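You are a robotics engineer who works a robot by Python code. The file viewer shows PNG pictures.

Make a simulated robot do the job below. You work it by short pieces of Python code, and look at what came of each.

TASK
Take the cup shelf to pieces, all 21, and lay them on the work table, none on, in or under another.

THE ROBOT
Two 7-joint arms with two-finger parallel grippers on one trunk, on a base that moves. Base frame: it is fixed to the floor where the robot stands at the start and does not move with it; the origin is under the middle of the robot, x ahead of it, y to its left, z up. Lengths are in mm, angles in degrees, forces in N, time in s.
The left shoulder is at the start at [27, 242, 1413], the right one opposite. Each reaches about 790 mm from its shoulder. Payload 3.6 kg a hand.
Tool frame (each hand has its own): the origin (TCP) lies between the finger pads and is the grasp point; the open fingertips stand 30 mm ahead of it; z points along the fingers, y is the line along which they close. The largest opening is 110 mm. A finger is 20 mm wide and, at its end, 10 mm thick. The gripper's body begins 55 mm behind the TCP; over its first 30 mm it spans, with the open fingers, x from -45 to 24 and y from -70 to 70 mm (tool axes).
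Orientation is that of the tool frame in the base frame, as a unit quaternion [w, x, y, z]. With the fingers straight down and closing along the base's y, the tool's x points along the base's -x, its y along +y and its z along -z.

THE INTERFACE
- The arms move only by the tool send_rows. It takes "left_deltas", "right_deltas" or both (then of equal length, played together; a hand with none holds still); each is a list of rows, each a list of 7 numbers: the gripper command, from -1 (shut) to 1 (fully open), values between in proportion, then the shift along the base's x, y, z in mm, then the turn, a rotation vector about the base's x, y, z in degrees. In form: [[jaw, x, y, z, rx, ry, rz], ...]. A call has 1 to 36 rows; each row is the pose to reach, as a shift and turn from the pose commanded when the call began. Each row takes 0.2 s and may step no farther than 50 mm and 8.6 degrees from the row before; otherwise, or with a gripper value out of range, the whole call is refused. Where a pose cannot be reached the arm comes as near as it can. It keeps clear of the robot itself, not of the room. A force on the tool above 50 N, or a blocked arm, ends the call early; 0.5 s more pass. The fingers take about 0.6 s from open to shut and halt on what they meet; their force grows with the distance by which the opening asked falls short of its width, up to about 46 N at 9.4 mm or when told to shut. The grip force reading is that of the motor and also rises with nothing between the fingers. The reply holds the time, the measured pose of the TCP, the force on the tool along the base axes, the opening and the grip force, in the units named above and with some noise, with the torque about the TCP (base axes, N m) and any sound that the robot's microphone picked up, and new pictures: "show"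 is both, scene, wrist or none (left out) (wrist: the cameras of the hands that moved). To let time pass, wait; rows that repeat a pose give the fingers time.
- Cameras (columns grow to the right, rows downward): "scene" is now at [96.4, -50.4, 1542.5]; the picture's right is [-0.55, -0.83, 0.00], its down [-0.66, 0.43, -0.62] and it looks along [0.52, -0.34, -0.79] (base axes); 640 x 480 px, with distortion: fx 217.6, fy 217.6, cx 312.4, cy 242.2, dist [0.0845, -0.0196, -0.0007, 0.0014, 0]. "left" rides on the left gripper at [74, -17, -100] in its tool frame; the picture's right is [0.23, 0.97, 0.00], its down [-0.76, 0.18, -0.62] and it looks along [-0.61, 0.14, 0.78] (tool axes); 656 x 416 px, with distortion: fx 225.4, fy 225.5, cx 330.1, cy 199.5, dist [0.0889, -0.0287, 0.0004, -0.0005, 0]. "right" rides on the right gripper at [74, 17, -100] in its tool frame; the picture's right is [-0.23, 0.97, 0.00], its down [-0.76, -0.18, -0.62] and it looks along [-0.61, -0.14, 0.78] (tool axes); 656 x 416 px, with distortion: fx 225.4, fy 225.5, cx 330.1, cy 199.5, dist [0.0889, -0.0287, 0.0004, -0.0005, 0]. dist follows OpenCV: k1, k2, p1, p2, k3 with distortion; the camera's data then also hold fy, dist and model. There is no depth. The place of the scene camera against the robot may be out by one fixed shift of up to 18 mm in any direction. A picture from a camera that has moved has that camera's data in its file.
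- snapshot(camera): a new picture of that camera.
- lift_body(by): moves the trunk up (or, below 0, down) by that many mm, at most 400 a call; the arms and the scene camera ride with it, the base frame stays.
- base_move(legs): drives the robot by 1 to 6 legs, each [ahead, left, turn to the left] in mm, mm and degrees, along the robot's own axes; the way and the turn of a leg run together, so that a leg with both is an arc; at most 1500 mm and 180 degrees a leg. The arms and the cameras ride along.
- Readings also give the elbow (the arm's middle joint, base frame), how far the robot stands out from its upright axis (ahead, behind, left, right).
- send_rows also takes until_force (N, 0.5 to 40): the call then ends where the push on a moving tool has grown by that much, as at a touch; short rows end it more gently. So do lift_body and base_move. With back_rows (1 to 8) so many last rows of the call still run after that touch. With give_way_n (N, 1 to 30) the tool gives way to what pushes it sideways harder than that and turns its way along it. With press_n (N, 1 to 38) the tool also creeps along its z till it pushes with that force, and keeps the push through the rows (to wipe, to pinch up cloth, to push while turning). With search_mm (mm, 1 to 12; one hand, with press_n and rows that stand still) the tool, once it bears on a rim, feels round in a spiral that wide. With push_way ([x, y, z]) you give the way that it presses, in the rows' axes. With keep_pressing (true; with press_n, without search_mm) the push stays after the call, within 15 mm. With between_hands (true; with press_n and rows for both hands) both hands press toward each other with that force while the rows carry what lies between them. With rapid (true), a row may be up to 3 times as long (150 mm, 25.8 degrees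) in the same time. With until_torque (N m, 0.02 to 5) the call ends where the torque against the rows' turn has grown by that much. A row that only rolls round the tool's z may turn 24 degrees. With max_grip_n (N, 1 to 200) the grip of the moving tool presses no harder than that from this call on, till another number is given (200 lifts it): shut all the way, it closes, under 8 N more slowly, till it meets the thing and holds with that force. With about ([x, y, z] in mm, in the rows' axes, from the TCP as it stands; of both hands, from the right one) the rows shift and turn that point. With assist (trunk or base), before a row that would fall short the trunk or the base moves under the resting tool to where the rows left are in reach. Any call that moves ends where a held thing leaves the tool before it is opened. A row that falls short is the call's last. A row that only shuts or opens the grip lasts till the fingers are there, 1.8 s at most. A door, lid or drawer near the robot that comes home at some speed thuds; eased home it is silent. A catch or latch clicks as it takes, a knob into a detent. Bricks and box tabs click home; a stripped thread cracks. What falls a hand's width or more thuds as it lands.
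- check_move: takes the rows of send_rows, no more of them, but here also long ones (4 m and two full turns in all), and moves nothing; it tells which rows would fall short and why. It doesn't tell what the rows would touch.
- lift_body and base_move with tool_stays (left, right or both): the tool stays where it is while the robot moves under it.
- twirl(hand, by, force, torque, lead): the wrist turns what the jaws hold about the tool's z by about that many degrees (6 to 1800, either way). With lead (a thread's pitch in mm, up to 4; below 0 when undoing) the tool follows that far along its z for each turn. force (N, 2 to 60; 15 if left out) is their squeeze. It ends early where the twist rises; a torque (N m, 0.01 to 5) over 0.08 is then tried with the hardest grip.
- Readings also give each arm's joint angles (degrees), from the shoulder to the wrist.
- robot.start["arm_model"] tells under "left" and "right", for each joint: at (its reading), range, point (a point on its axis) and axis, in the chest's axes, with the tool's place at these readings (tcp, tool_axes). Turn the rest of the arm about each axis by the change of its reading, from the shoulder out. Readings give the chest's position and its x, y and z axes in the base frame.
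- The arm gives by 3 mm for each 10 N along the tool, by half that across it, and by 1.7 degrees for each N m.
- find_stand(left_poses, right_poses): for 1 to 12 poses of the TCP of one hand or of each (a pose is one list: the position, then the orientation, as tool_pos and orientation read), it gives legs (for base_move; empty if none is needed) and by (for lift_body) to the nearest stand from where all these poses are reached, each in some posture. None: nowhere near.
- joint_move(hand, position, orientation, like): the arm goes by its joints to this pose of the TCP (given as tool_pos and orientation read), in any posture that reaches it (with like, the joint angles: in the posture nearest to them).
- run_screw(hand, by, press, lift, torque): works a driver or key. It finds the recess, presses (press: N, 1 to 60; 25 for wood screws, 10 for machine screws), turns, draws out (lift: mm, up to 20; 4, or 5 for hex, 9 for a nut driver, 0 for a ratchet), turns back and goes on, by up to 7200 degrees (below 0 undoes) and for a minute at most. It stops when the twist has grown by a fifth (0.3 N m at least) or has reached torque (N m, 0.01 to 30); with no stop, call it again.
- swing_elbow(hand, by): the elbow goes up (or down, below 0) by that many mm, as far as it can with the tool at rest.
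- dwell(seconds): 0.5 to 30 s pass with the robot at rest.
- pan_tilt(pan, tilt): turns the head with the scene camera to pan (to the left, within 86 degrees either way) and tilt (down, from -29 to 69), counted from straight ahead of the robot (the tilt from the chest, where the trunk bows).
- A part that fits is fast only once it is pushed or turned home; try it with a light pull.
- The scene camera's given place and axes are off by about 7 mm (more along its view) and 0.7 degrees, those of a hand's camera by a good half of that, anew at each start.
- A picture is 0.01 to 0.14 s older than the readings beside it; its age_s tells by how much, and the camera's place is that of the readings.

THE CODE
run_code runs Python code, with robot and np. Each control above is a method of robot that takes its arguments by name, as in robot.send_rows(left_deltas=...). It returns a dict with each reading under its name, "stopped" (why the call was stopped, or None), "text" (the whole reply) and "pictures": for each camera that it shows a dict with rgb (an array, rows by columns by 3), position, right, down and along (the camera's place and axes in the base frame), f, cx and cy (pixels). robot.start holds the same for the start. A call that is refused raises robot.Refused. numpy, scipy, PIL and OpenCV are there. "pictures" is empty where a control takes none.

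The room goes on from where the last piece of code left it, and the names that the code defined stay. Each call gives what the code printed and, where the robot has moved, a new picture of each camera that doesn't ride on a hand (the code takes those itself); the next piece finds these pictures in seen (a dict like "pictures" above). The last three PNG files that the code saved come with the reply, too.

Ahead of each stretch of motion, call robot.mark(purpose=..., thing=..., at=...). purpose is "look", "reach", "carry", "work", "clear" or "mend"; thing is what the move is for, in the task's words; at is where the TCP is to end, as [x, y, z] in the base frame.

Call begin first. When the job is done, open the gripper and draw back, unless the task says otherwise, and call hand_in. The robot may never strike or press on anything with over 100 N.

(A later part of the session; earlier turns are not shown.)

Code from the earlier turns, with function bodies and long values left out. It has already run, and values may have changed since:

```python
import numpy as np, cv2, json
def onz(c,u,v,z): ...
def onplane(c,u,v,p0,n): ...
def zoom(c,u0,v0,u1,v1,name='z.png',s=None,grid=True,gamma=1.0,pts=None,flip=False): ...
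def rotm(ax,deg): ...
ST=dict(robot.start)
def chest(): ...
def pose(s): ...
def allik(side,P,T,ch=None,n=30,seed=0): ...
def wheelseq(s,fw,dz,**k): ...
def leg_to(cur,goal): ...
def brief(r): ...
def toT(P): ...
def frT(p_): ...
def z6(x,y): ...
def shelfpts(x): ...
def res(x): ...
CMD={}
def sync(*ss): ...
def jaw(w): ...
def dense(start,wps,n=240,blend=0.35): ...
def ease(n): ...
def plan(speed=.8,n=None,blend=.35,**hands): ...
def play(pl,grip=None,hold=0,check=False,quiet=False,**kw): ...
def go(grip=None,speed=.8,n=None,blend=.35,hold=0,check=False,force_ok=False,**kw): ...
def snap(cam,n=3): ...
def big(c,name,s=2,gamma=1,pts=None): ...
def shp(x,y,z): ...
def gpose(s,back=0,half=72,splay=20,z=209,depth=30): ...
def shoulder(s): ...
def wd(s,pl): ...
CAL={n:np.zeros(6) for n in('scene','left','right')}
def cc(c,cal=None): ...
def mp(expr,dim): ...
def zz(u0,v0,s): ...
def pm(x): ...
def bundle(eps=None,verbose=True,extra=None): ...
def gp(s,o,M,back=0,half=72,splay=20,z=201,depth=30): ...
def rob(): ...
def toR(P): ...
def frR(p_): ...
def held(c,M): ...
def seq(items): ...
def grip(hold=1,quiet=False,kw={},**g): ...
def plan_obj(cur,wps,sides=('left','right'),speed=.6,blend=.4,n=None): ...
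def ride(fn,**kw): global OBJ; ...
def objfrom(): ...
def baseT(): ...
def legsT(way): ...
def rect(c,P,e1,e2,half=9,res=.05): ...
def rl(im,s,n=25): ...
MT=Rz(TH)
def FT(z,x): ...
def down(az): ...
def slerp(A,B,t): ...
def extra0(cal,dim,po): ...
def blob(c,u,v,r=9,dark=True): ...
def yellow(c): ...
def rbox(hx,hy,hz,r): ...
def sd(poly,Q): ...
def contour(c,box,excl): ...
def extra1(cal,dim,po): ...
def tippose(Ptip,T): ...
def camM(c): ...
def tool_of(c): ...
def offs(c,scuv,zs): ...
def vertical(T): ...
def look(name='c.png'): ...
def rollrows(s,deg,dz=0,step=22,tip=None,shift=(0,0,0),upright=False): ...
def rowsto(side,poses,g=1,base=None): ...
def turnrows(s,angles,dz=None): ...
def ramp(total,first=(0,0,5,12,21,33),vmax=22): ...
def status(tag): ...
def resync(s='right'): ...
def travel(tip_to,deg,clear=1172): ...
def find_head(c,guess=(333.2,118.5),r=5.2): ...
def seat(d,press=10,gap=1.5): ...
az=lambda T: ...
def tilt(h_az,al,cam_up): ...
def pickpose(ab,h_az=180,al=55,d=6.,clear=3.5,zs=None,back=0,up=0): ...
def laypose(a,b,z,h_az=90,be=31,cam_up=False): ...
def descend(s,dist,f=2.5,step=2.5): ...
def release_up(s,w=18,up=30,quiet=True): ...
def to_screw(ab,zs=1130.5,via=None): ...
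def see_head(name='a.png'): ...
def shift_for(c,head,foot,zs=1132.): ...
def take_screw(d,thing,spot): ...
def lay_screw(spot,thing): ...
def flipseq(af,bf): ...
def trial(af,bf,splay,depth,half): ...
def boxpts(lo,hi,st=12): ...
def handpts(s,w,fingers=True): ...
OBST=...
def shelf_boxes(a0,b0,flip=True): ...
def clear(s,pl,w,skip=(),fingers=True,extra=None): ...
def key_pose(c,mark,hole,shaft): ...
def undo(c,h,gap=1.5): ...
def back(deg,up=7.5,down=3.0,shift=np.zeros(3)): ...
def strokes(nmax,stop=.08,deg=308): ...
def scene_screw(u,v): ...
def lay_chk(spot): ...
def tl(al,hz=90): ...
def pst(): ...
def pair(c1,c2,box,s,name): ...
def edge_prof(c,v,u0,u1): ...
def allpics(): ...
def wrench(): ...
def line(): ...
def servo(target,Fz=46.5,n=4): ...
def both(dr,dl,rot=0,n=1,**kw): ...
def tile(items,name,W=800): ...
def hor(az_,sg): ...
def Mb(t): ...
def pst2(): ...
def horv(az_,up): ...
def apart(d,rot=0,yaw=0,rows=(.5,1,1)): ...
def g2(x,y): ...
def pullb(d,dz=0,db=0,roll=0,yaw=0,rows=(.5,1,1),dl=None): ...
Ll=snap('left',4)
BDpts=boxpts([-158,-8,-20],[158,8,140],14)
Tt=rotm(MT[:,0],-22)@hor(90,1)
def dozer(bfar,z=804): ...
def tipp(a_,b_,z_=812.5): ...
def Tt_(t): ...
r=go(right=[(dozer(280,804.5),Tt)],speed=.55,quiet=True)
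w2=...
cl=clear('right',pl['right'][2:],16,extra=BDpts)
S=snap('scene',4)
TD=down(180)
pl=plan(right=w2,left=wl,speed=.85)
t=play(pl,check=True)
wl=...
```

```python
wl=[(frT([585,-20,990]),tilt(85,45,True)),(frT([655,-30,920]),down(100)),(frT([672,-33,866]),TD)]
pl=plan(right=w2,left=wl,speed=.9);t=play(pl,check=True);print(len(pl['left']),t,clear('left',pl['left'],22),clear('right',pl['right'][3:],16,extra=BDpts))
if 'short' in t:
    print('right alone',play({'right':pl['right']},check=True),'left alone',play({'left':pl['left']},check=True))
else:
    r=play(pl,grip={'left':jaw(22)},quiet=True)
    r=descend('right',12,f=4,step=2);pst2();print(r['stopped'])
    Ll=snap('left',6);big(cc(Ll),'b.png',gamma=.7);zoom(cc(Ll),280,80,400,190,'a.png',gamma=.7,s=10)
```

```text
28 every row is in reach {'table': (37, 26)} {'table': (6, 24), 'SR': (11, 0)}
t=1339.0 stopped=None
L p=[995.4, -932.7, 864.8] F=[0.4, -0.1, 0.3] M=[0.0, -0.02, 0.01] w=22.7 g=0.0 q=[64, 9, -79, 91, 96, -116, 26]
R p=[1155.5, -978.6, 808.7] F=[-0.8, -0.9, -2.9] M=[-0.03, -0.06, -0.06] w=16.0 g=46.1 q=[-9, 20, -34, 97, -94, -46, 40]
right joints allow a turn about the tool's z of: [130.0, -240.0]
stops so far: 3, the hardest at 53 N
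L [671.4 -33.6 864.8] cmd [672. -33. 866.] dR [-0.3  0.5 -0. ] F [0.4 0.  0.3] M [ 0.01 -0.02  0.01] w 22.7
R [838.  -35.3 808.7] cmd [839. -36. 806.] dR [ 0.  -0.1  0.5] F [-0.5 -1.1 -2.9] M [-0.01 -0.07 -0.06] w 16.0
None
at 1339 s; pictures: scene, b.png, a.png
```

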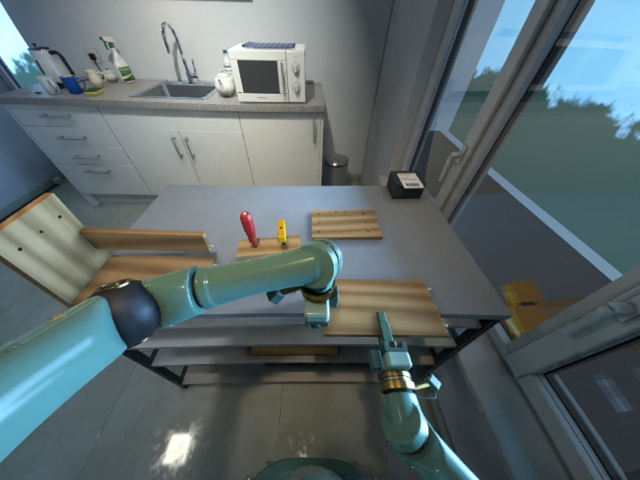

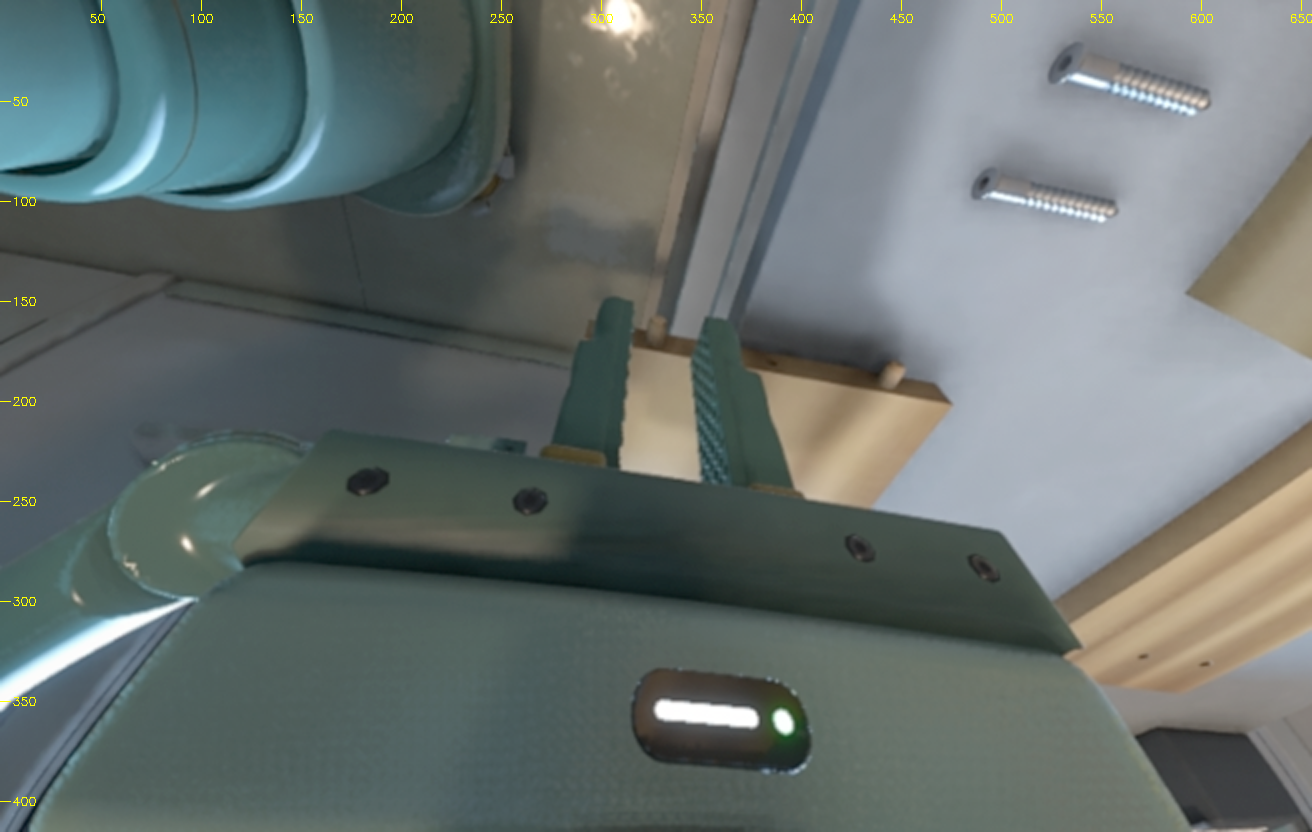

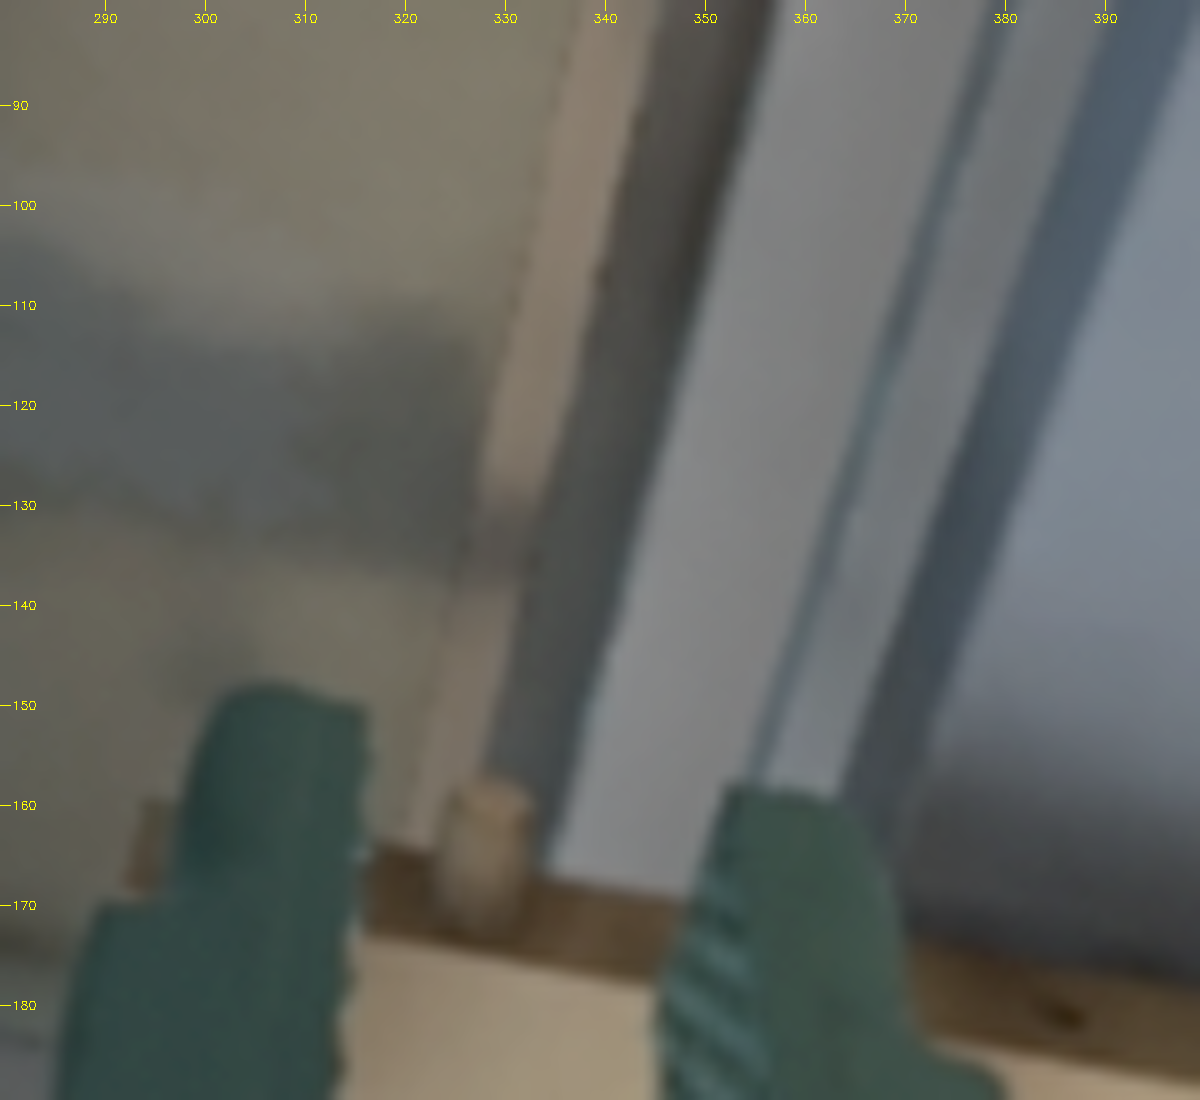

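```python
k=cc(Ll);P,T=tool_of(Ll);print('tool',toT(P),toT(pose('left')[0]),CAL['left'],CAL['right'])
for uv in[(316.2,150.2),(352.2,158.2)]: print('corner in tool',T.T@(onplane(k,*uv,P+T[:,2]*30,T[:,2])-P))
f=zz(280,80,10)
top=[toT(onz(k,*f(x,y),817)) for x,y in[(130,889),(370,933),(650,987),(1190,1077)]];print('top edge',np.round(top,1))
bot=[toT(onz(k,*f(x,y),801)) for x,y in[(143,799),(390,843),(680,901)]];print('bottom edge',np.round(bot,1))
print('dowel sides',[toT(onz(k,*f(x,y),809)).round(1) for x,y in[(443,840),(537,850),(434,890),(530,905)]],'tip',toT(onz(k,*f(493,797),809)))
print('back dowel',toT(onz(k,*g2(895,368),809)),toT(onz(k,*g2(887,381),809)),'corner',toT(onz(k,*g2(952,403),817)))
zoom(k,420,165,485,215,'a.png',gamma=.7,s=16)
```

```text
tool [672.17 -32.85 865.16] [671.43 -33.6  864.8 ] [ 1.27 -2.76 -5.59 -0.53 -0.35  0.33] [-3.9  -2.86 -3.07 -0.58  0.09 -0.07]
corner in tool [ 12.57 -11.37  30.  ]
corner in tool [12.14 12.75 30.  ]
top edge [[687.5 -58.6 817. ]
 [687.3 -39.9 817. ]
 [687.3 -17.1 817. ]
 [686.1  28.1 817. ]]
bottom edge [[688.7 -59.5 801. ]
 [688.2 -38.8 801. ]
 [688.2 -13.5 801. ]]
dowel sides [array([682.4, -35.2, 809. ]), array([681.6, -27.7, 809. ]), array([687.1, -35. , 809. ]), array([686.7, -27.1, 809. ])] tip [677.77 -32.14 809.  ]
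back dowel [678.7  69.6 809. ] [685.52  69.96 809.  ] corner [685.48  95.44 817.  ]
at 1339 s; pictures: a.png
```

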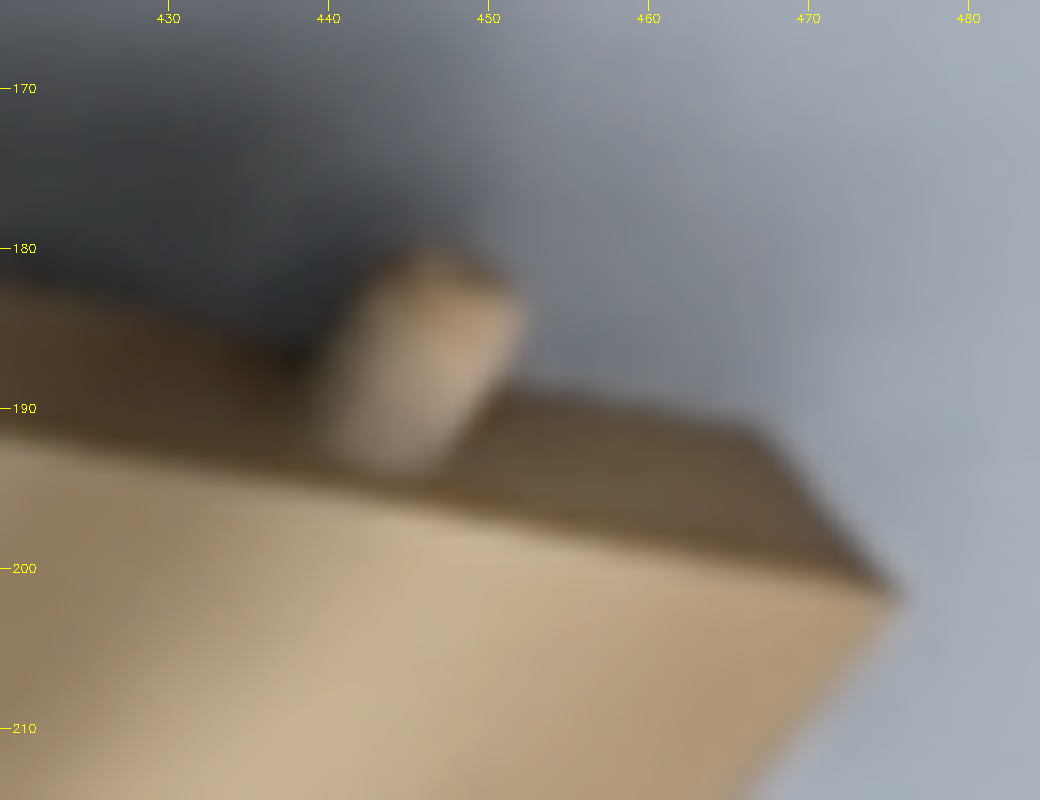

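```python
robot.mark(purpose='reach',thing='dowel 1',at=list(frT([678,-32,833])))
L,TL=CMD['left'];L1=frT([674,-32.2,834])
r=go(left=[(L1,TL)],speed=.3,grip={'left':jaw(16)},quiet=True)
r=play({'left':[(L1+MT[:,0]*d,TL) for d in(1.5,3,4.5,6,7.5,9)]},until_force=2.5,quiet=True);print(r['stopped']);pst2()
Ll=snap('left',6);zoom(cc(Ll),290,130,390,210,'a.png',gamma=.7,s=11);print(toT(tool_of(Ll)[0]))
```

```text
stopped in row 6 (left hand): the force on the tool changed by as much as was asked; the commanded pose now lies on the row's line, as far along as the tool got
L [679.8 -33.2 832.8] cmd [679.8 -33.2 832.8] dR [0. 0. 0.] F [-1.  -0.3  0.3] M [-0.02  0.01 -0.03] w 15.3
R [838.3 -35.7 808.5] cmd [839. -36. 806.] dR [0.1 0.  0.6] F [ 0.1 -1.1 -1. ] M [-0.16 -0.03  0.01] w 16.0
[681.37 -32.41 832.41]
at 1342 s; pictures: scene, a.png
```

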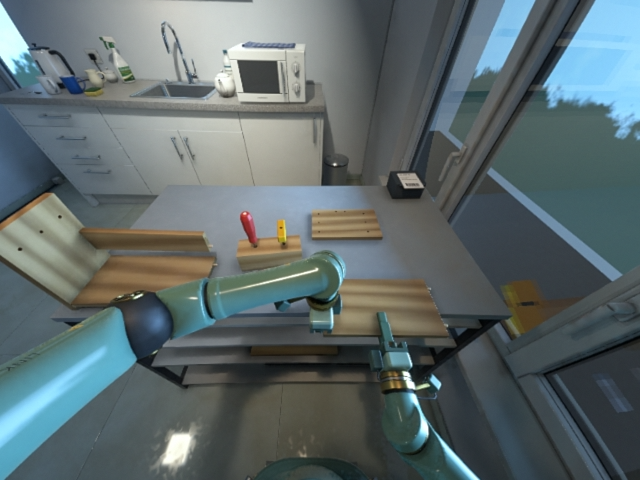

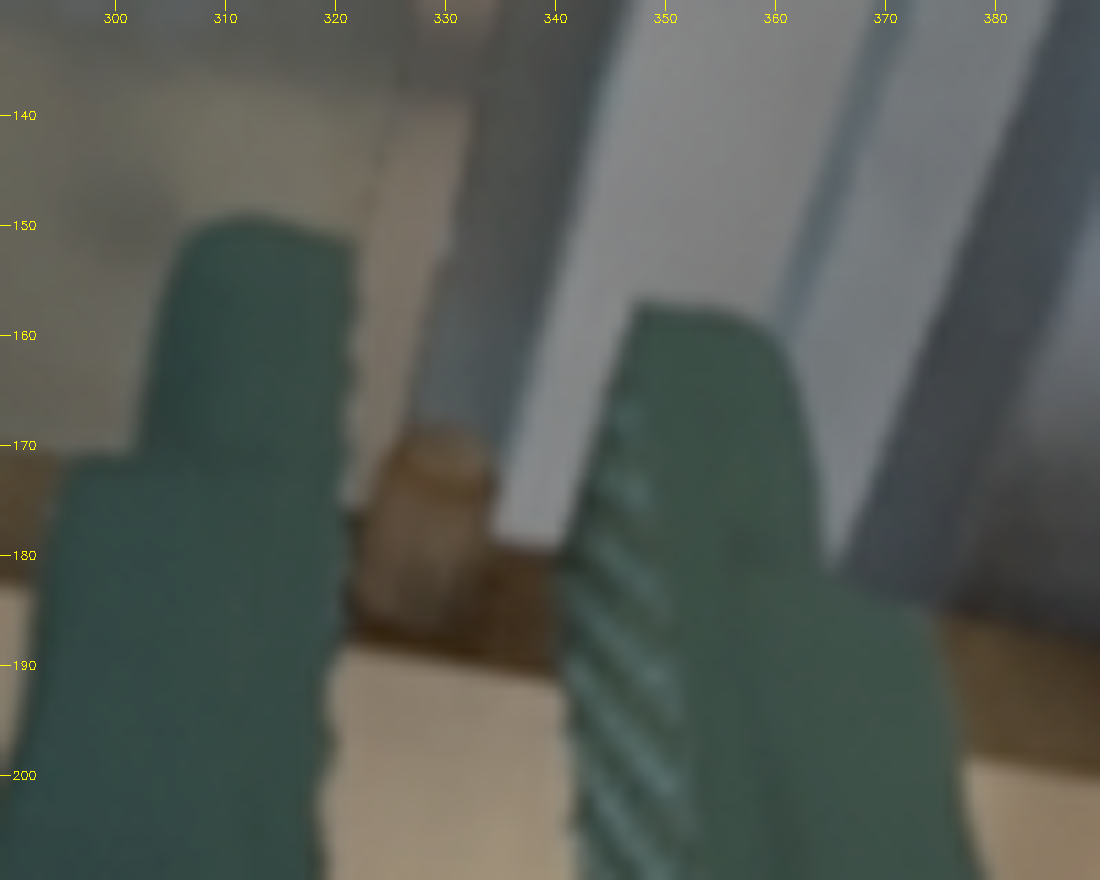

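```python
L,TL=CMD['left'];L=L-MT[:,0]*.5
r=play({'left':[(L,TL)]},grip={'left':[-1]},quiet=True,max_grip_n=200)
r=grip(left=-1,quiet=True);pst2()
robot.mark(purpose='work',thing='dowel 1 (pull it out of the upper board)',at=list(L-MT[:,0]*32))
def pull1(s,vec,rows=(.5,1,1)):
    P,T=CMD[s];r=play({s:[(P+vec*t,T) for t in rows]},quiet=True)
    o='right' if s=='left' else 'left'
    F=np.array(ST[s+'_force'])@MT;print(r['clock'],'F',F.round(1),'w',ST[s+'_gripper_width'],'p',toT(pose(s)[0]).round(1),'other',toT(pose(o)[0]).round(1),(np.array(ST[o+'_force'])@MT).round(1),r['stopped']);return r,np.linalg.norm(F)
F=0
for d in(10,6,5,5,4,3):
    F0=F;r,F=pull1('left',-MT[:,0]*d)
    if r['stopped'] or F>41 or F<F0-3: break
Ll=snap('left',6);zoom(cc(Ll),270,120,410,260,'a.png',gamma=.7,s=8)
```

```text
L [680.5 -31.5 832.8] cmd [679.3 -33.2 832.8] dR [-0.   0.2  0.2] F [-1.1 -1.1 -0.5] M [-0.01  0.04 -0.02] w 6.2
R [838.5 -35.3 808.5] cmd [839. -36. 806.] dR [ 0.1 -0.1  0.5] F [-0.2 -0.1 -1.6] M [-0.2  -0.03 -0.17] w 16.0
1344.2 F [ 9.4 -0.9  0.7] w 6.2 p [673.1 -33.8 832.8] other [834.8 -36.3 808.4] [-10.1   0.6  -0.4] None
1345.0 F [13.7  0.7 -1.4] w 5.8 p [668.9 -33.6 835.3] other [833.5 -37.  807.5] [-13.7  -0.8  -0.4] None
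1345.7 F [15.2 -0.7 -0.9] w 4.1 p [666.1 -33.9 833.4] other [832.9 -36.9 808.6] [-15.8   0.2  -0.4] None
1346.5 F [-0.7 -0.6  0.1] w 0.0 p [657.3 -31.4 831.4] other [838.9 -36.5 807.1] [-0.6  0.2 -0.9] stopped in row 3 (left hand): the held thing left the tool; the commanded pose is now the measured one
at 1346 s; pictures: scene, a.png
```

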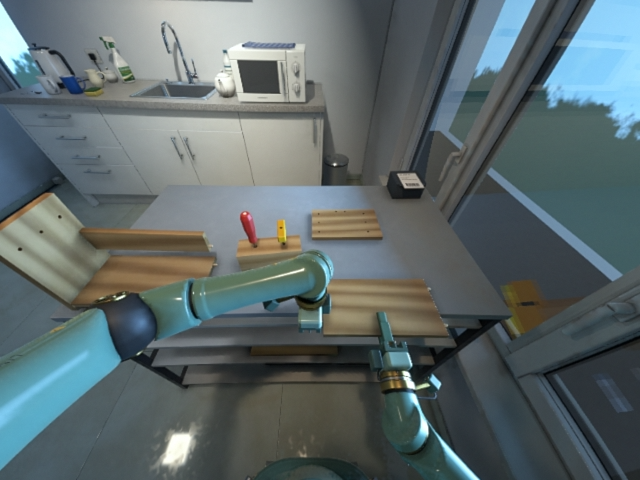

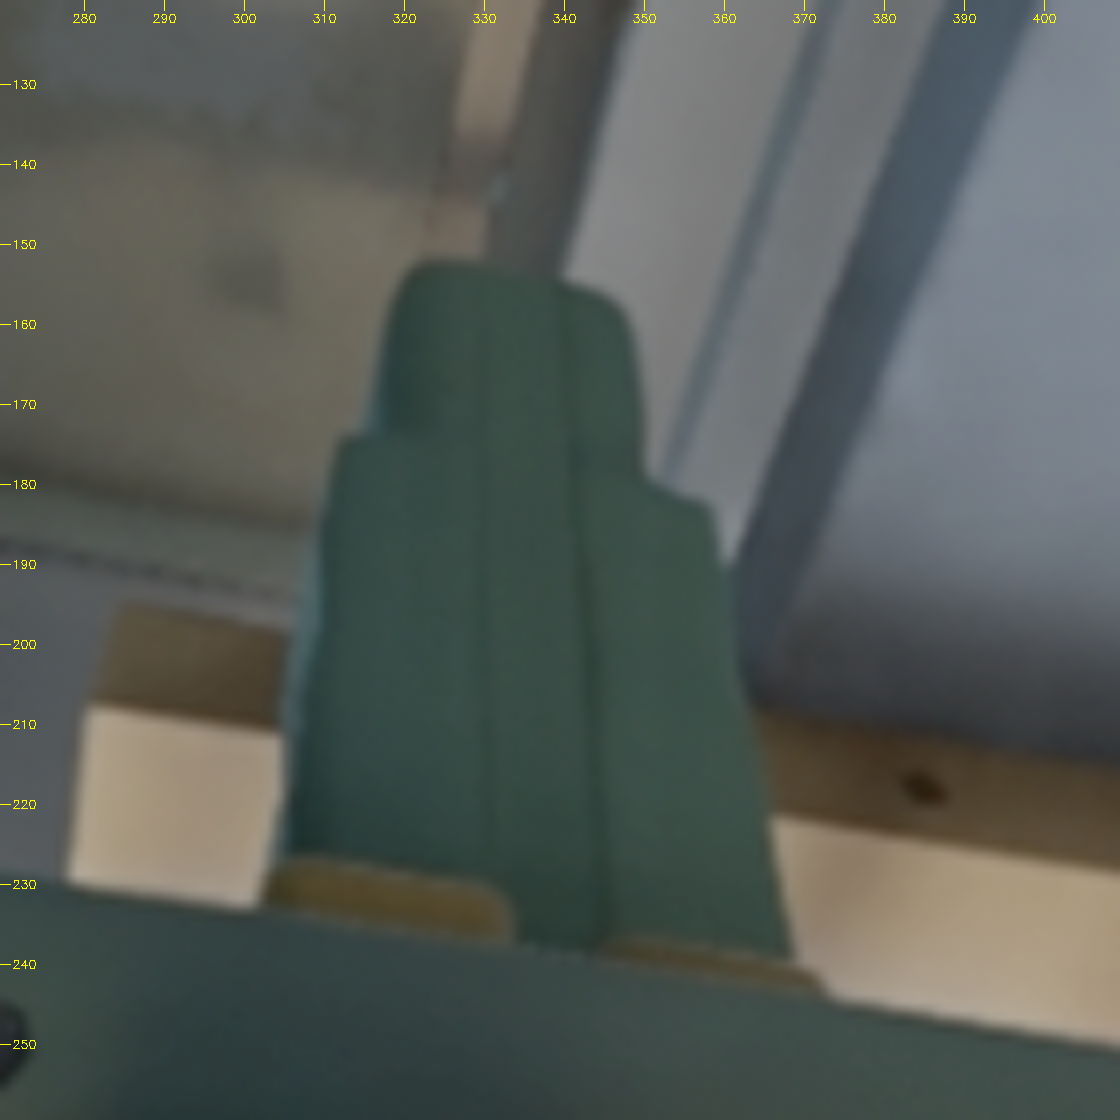

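```python
S=snap('scene',10);zoom(cc(S),295,265,395,345,'a.png',gamma=.7,s=12)
Rr=snap('right',6);big(cc(Rr),'b.png',gamma=.6)
big(cc(Ll),'c.png',gamma=.7)
print(r['text'])
```

```text
clock: 1346.5
left_tool_pos: [982.4, -926.8, 831.4]
left_orientation: [-0.005, 0.134, 0.991, -0.002]
left_force: [-0.8, -0.4, 0.1]
left_torque: [0.0, 0.07, -0.02]
left_gripper_width: 0.0
left_grasp_force: 35.5
left_joint angles: [60.0, 10.9, -79.7, 88.8, 90.6, -112.0, 20.9]
left_elbow: [695.8, -951.5, 1031.4]
right_tool_pos: [1156.1, -980.0, 807.1]
right_orientation: [0.702, -0.7, 0.09, -0.09]
right_force: [-0.5, 0.3, -0.9]
right_torque: [-0.16, 0.04, -0.03]
right_gripper_width: 16.0
right_grasp_force: 45.3
right_joint angles: [-8.7, 20.2, -34.2, 96.5, -94.2, -45.7, 41.1]
right_elbow: [1198.9, -1412.5, 921.0]
left joints allow a turn about the tool's z of: [190.0, -150.0]
trunk travel left (down, up): [-332.0, 431.0]
robot x, y, heading: [872.3, -1326.0, 74.6]
stands out: [473.0, 303.0, 335.0, 408.0]
chest position: [886.1, -1285.8, 1219.3]
chest axes: [[0.2658, 0.9565, -0.1204], [-0.9635, 0.2677, 0.0], [0.0323, 0.116, 0.9927]]
head pan, tilt: [-0.1, 45.0]
stops so far: 3, the hardest at 53 N
stopped in row 3 (left hand): the held thing left the tool; the commanded pose is now the measured one
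at 1346 s; pictures: a.png, b.png, c.png
```

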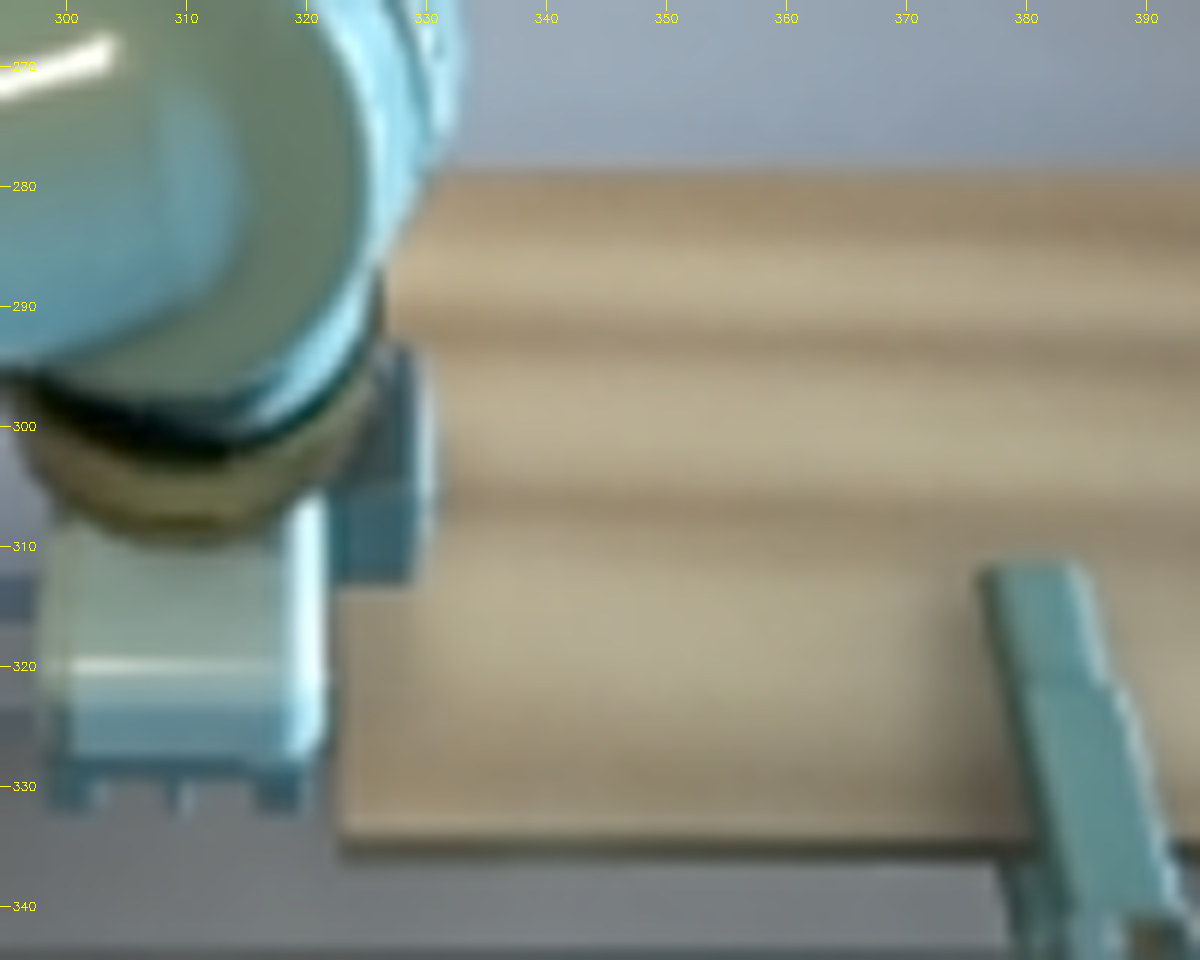

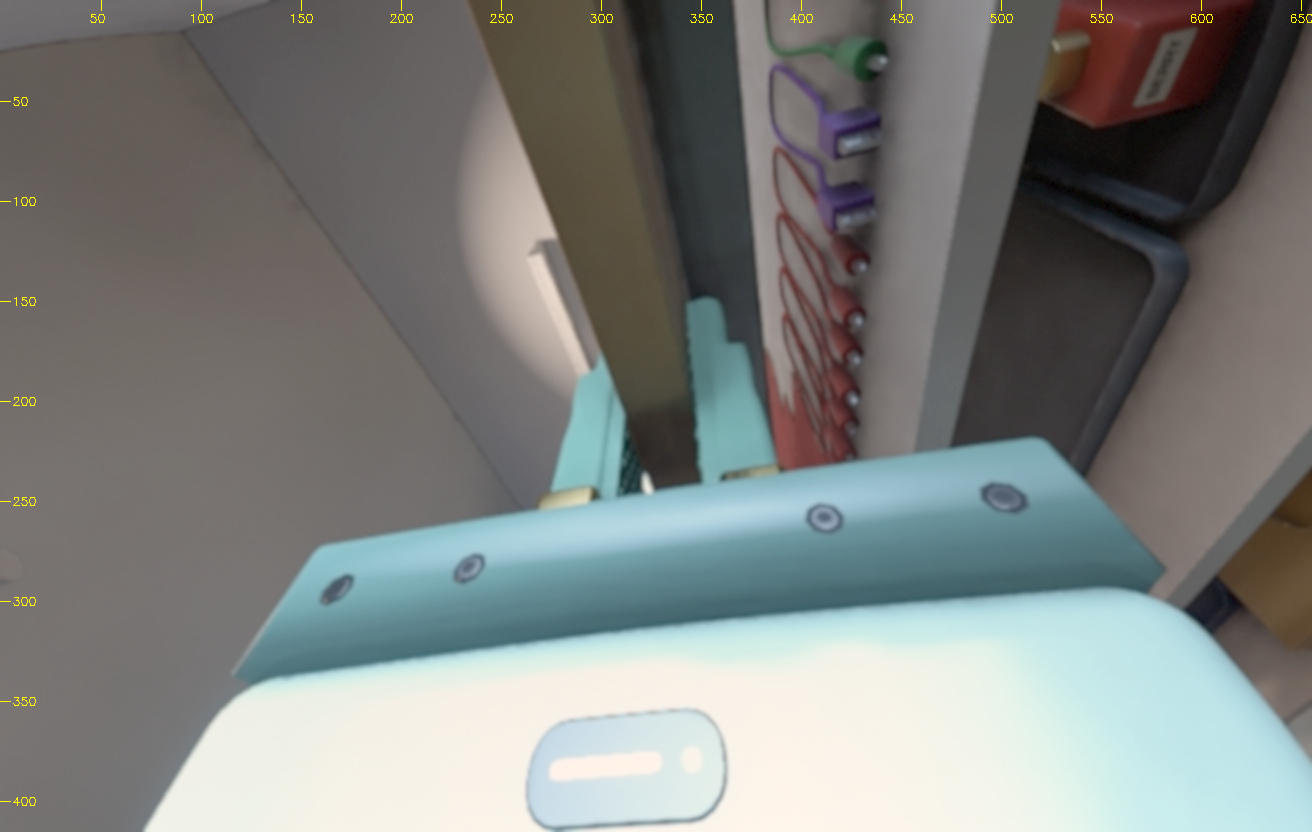

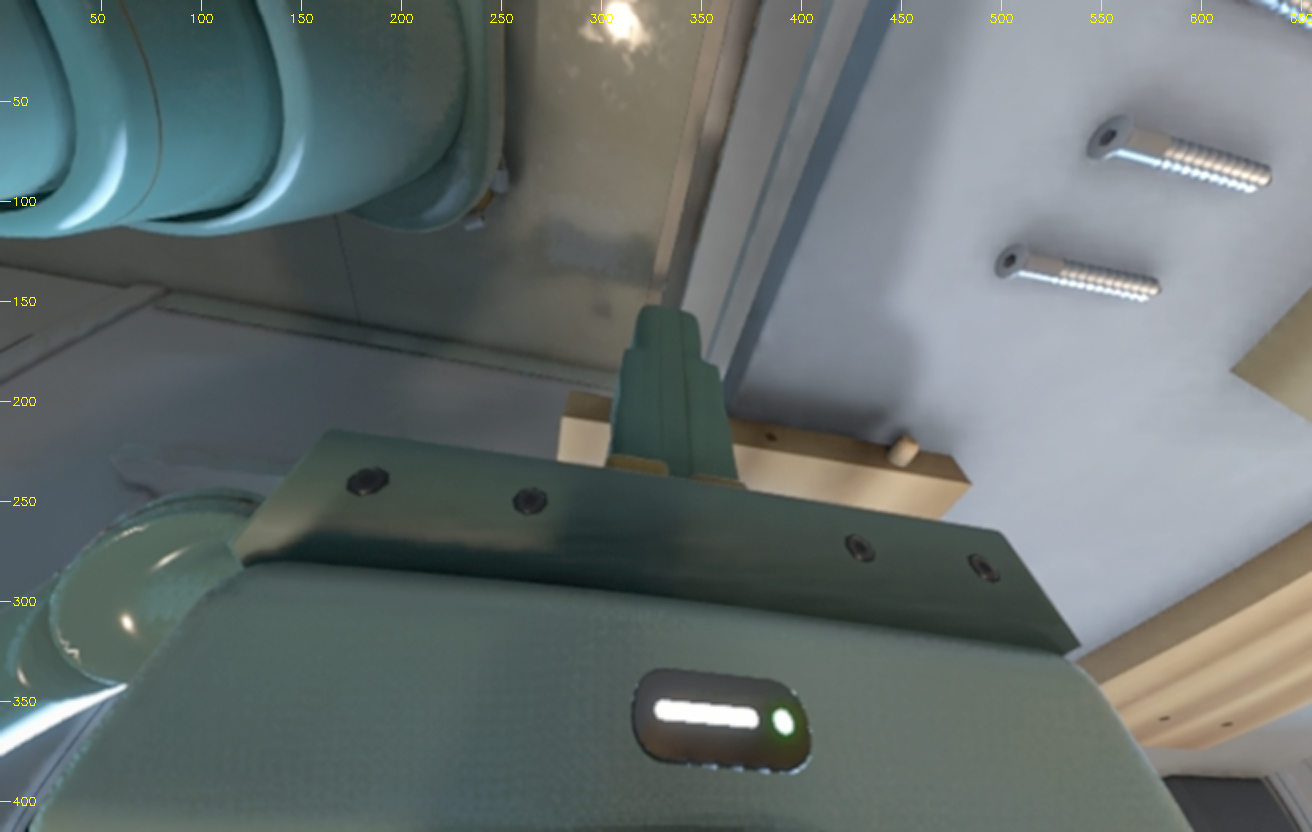

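```python
robot.mark(purpose='mend',thing='dowel 1 (grip it again)',at=list(frT([680,-32,825])))
r=grip(left=jaw(26),quiet=True)
Ll=snap('left',8);zoom(cc(Ll),270,130,410,250,'a.png',gamma=.7,s=8);big(cc(Ll),'c.png',gamma=.7)
```

```text
at 1347 s; pictures: scene, a.png, c.png
```

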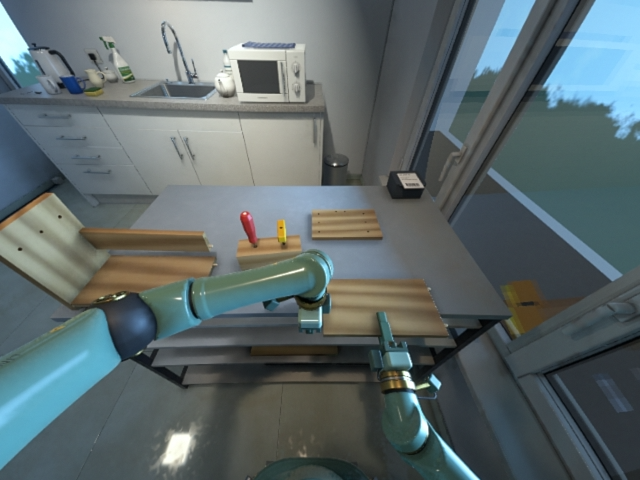

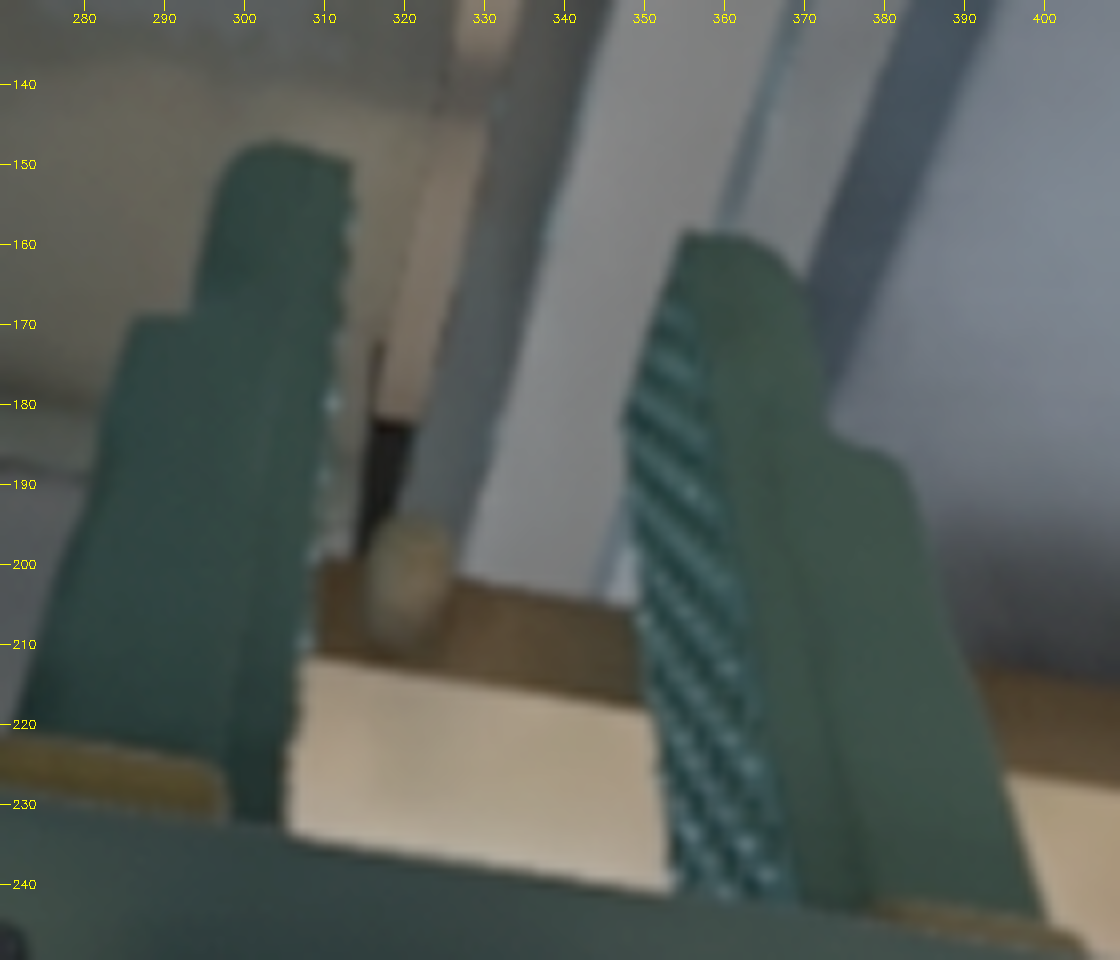

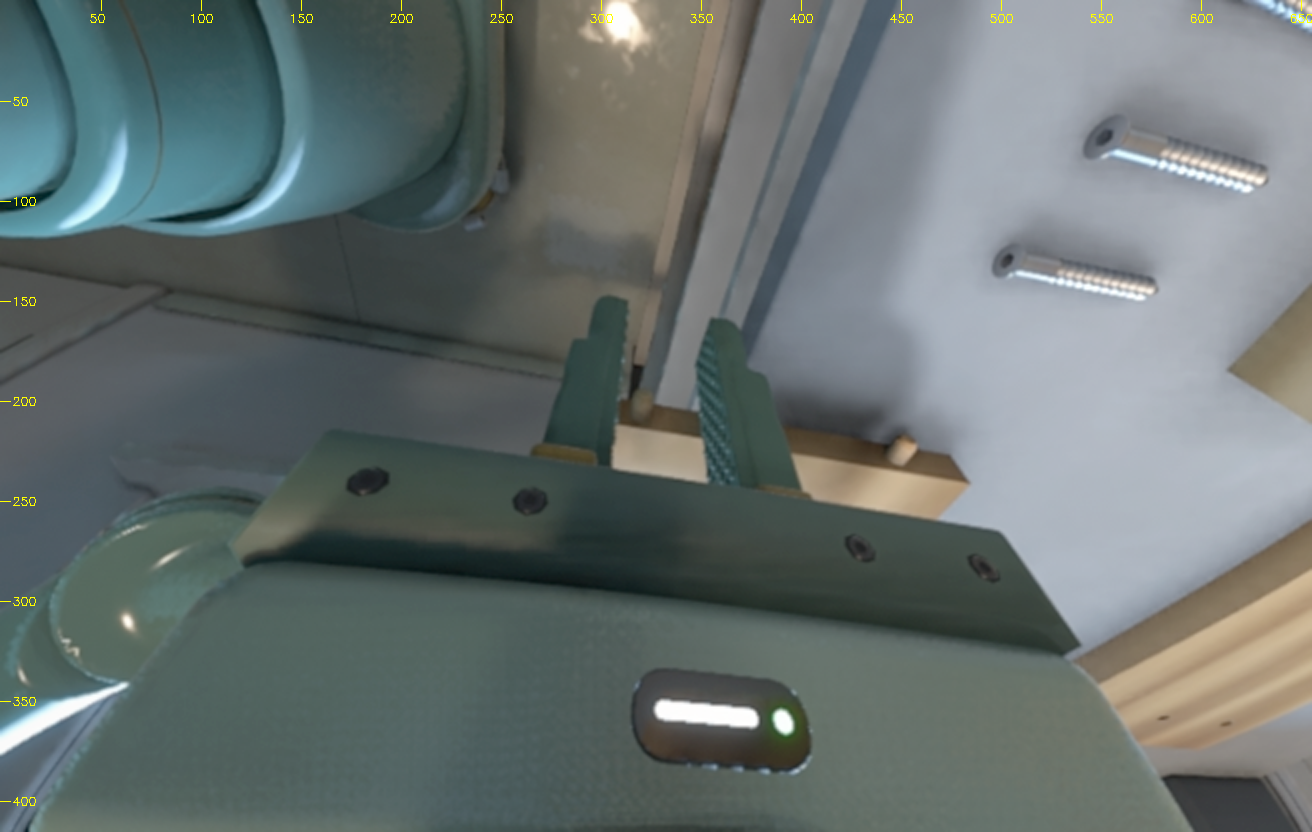

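```python
L2=frT([674,-32.6,816])
r=go(left=[(L2,TD)],speed=.4,grip={'left':jaw(16)},quiet=True)
r=play({'left':[(L2+MT[:,0]*d,TD) for d in(2,4,5.5,7,8.5)]},until_force=2.5,quiet=True);print(r['stopped'])
L,TL=CMD['left'];r=play({'left':[(L-MT[:,0]*.3,TL)]*4},grip={'left':[-1]},quiet=True);pst2()
La=snap('left',6)
robot.mark(purpose='work',thing='dowel 1 (pull it out of the upper board)',at=list(L-MT[:,0]*32))
r,F=pull1('left',-MT[:,0]*10,rows=(1,))
Lb=snap('left',6)
r,F=pull1('left',MT[:,0]*0,rows=(1,1,1))
Lc_=snap('left',6)
tile([(c_,(290,170,380,245),.7) for c_ in(La,Lb,Lc_)],'a.png',W=700)
```

```text
stopped in row 5 (left hand): the force on the tool changed by as much as was asked; the commanded pose now lies on the row's line, as far along as the tool got
L [680.  -32.6 816.5] cmd [679.9 -32.1 816.1] dR [-0.1 -0.   0.1] F [ 0.5 -0.6  0.2] M [ 0.06 -0.06  0.03] w 6.3
R [839.4 -35.3 808.2] cmd [839. -36. 806.] dR [0.2 0.  0.6] F [-0.7 -0.2 -1.6] M [-0.15  0.    0.02] w 16.0
1351.6 F [13.4  0.2  0.3] w 6.3 p [676.5 -33.  817.3] other [835.5 -35.3 809.1] [-12.9  -0.6  -0.6] None
1352.2 F [ 7.1 -1.4  2.1] w 6.3 p [674.  -33.3 817.7] other [835.3 -36.8 808. ] [-9.1  0.1 -1.6] None
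at 1352 s; pictures: scene, a.png
```

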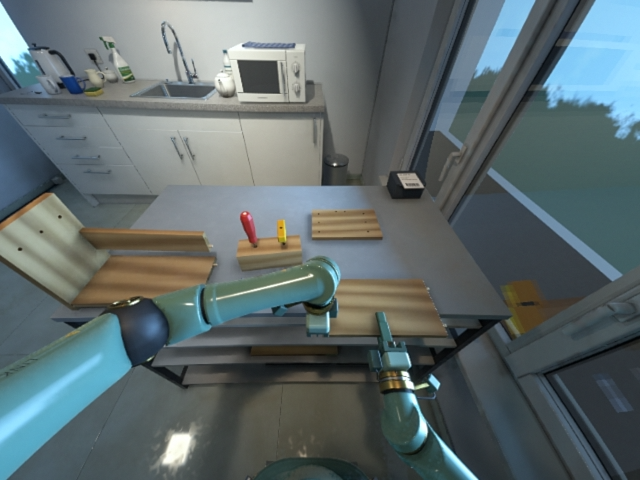

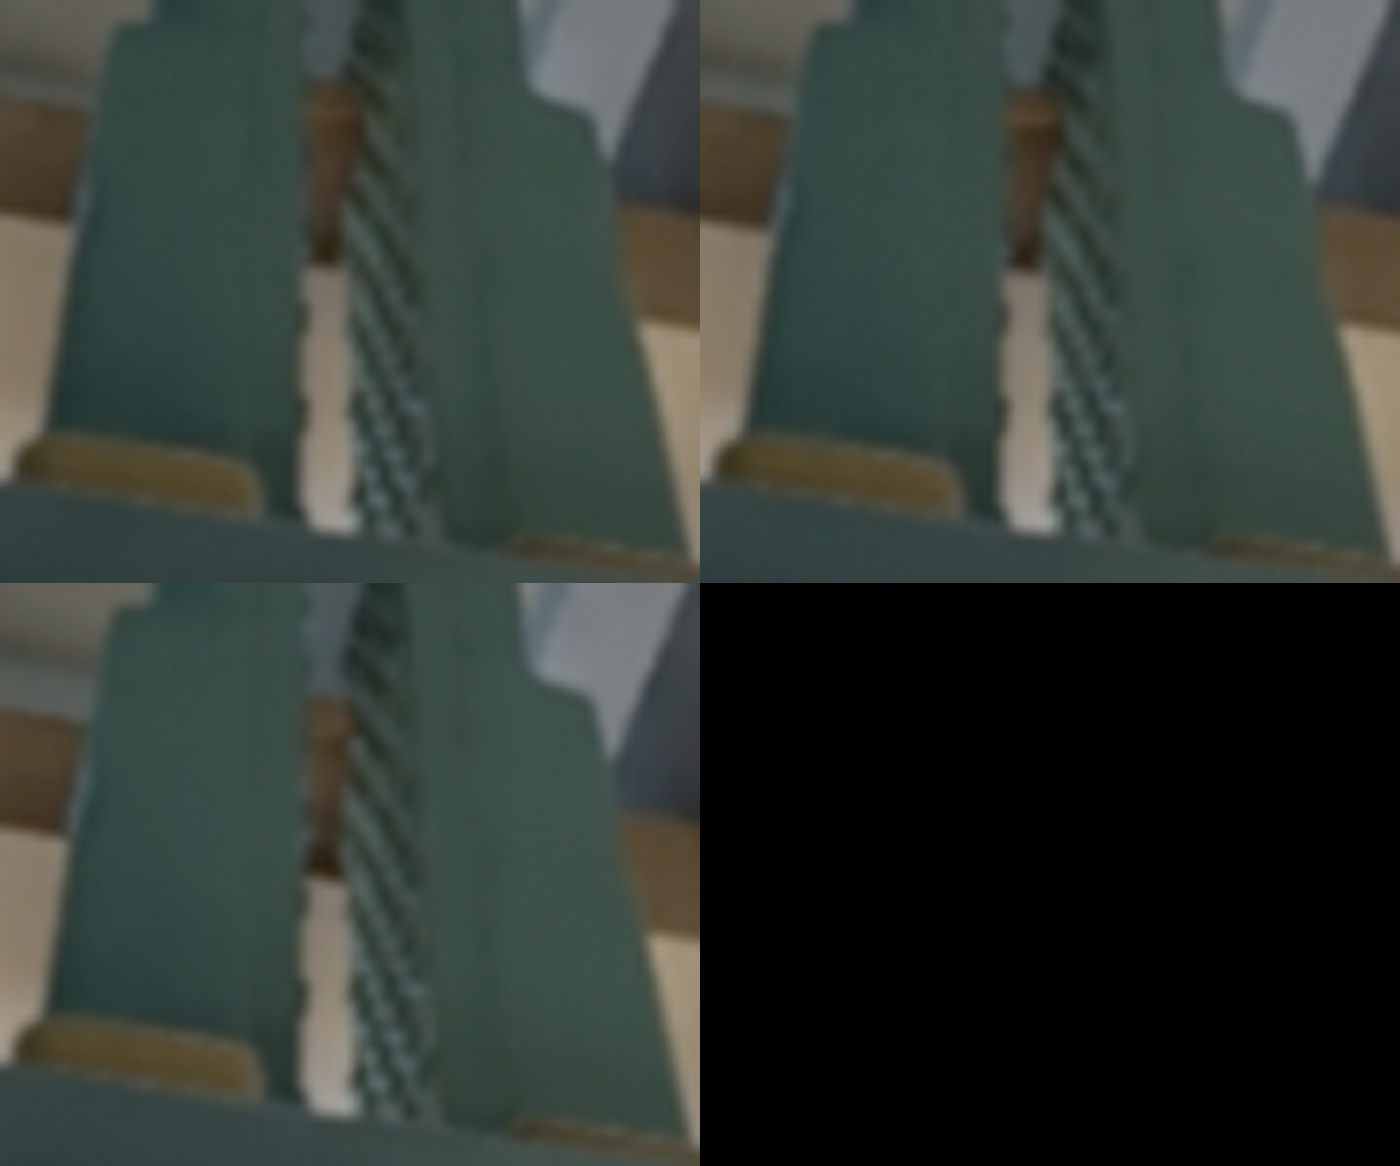

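```python
robot.mark(purpose='mend',thing='upper board (move it fully onto the table before pulling dowels)',at=list(frT([874,72,850])))
L,TL=CMD['left'];P,T=CMD['right']
r=play({'left':[(L+MT[:,0]*4,TL),(L+MT[:,0]*4,TL),(L+MT[:,0]*2+[0,0,10],TL),(L+[0,0,35],TL),(frT([680,-33,875]),TL)]},grip={'left':[jaw(10),jaw(22)]},quiet=True)
r=go(right=[(frT([874,-35,809]),T)],speed=.4,quiet=True);pst2()
P,T=CMD['right'];TDR=down(0)
r=play({'right':[(P,T)]*2},grip={'right':[jaw(22),jaw(34)]},quiet=True)
def Tp_(t): return rotm(MT[:,0],-t)@hor(90,1)
wr=[(frT([874,-100,811]),T),(frT([874,-100,862]),Tp_(22)),(frT([874,-40,885]),Tp_(65)),(frT([874,-8,872]),TDR)]
OBST['B1']=([725,-57,801],[1023,100,817.3])
pl=plan(right=wr,speed=.85,blend=.25);t=play(pl,check=True);print(len(pl['right']),t,clear('right',pl['right'],34))
```

```text
L [681.2 -32.9 876.2] cmd [680. -33. 875.] dR [-0.1  0.2 -0.1] F [ 0.1 -0.7  0.4] M [-0.01 -0.    0.01] w 22.1
R [874.2 -34.2 810.4] cmd [874. -35. 809.] dR [ 0.  -0.2  0.6] F [ 0.5 -0.1 -5.5] M [-0.31 -0.03  0.02] w 16.0
18 every row is in reach {'B1': (7, 2), 'table': (11, 0)}
at 1356 s; pictures: scene
```

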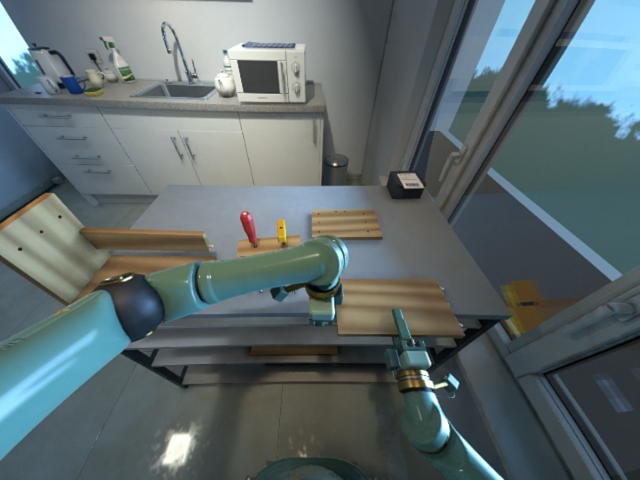

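```python
pst2()
print({k:(np.round(v[0]).tolist(),np.round(v[1]).tolist()) for k,v in OBST.items()})
print(len(pl['right']), [toT(p).round().tolist() for p,_ in pl['right']])
cs=snap('scene');cl=snap('left');cr=snap('right')
big(cs,'s.png');big(cl,'l.png');big(cr,'r.png')
print(ST['stands out'], ST['left_elbow'] if 'left_elbow' in ST else list(ST.keys()))
```

```text
L [681.1 -33.1 876.2] cmd [680. -33. 875.] dR [-0.1  0.2 -0.1] F [-0.5 -0.4 -0.9] M [0.01 0.02 0.01] w 22.1
R [874.1 -33.8 812.3] cmd [874. -35. 809.] dR [0.2 0.  0.6] F [-0.  -0.3 -0.6] M [0.01 0.   0.01] w 33.8
{'table': ([0, 0, 700], [1140, 632, 801]), 'block': ([425, 134, 801], [632, 236, 866]), 'driver': ([470, 164, 866], [504, 198, 995]), 'key': ([560, 150, 866], [590, 232, 935]), 'screws': ([440, 40, 801], [620, 102, 812]), 'board2': ([60, 15, 801], [385, 200, 835]), 'SR': ([660, 280, 801], [925.0, 450.0, 817.0]), 'SL': ([40, 15, 801], [80, 185, 1055]), 'rail': ([60, 160, 860], [385, 200, 950]), 'B1': ([725, -57, 801], [1023.0, 100.0, 817.0])}
18 [[874.0, -41.0, 809.0], [874.0, -58.0, 810.0], [874.0, -86.0, 811.0], [874.0, -100.0, 821.0], [874.0, -100.0, 837.0], [874.0, -100.0, 853.0], [874.0, -95.0, 863.0], [874.0, -86.0, 868.0], [874.0, -76.0, 871.0], [874.0, -66.0, 875.0], [874.0, -56.0, 879.0], [874.0, -46.0, 882.0], [874.0, -37.0, 883.0], [874.0, -28.0, 880.0], [874.0, -19.0, 877.0], [874.0, -13.0, 874.0], [874.0, -9.0, 873.0], [874.0, -8.0, 872.0]]
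[472.0, 303.0, 316.0, 434.0] [717.2, -939.4, 1056.0]
at 1356 s; pictures: s.png, l.png, r.png
```

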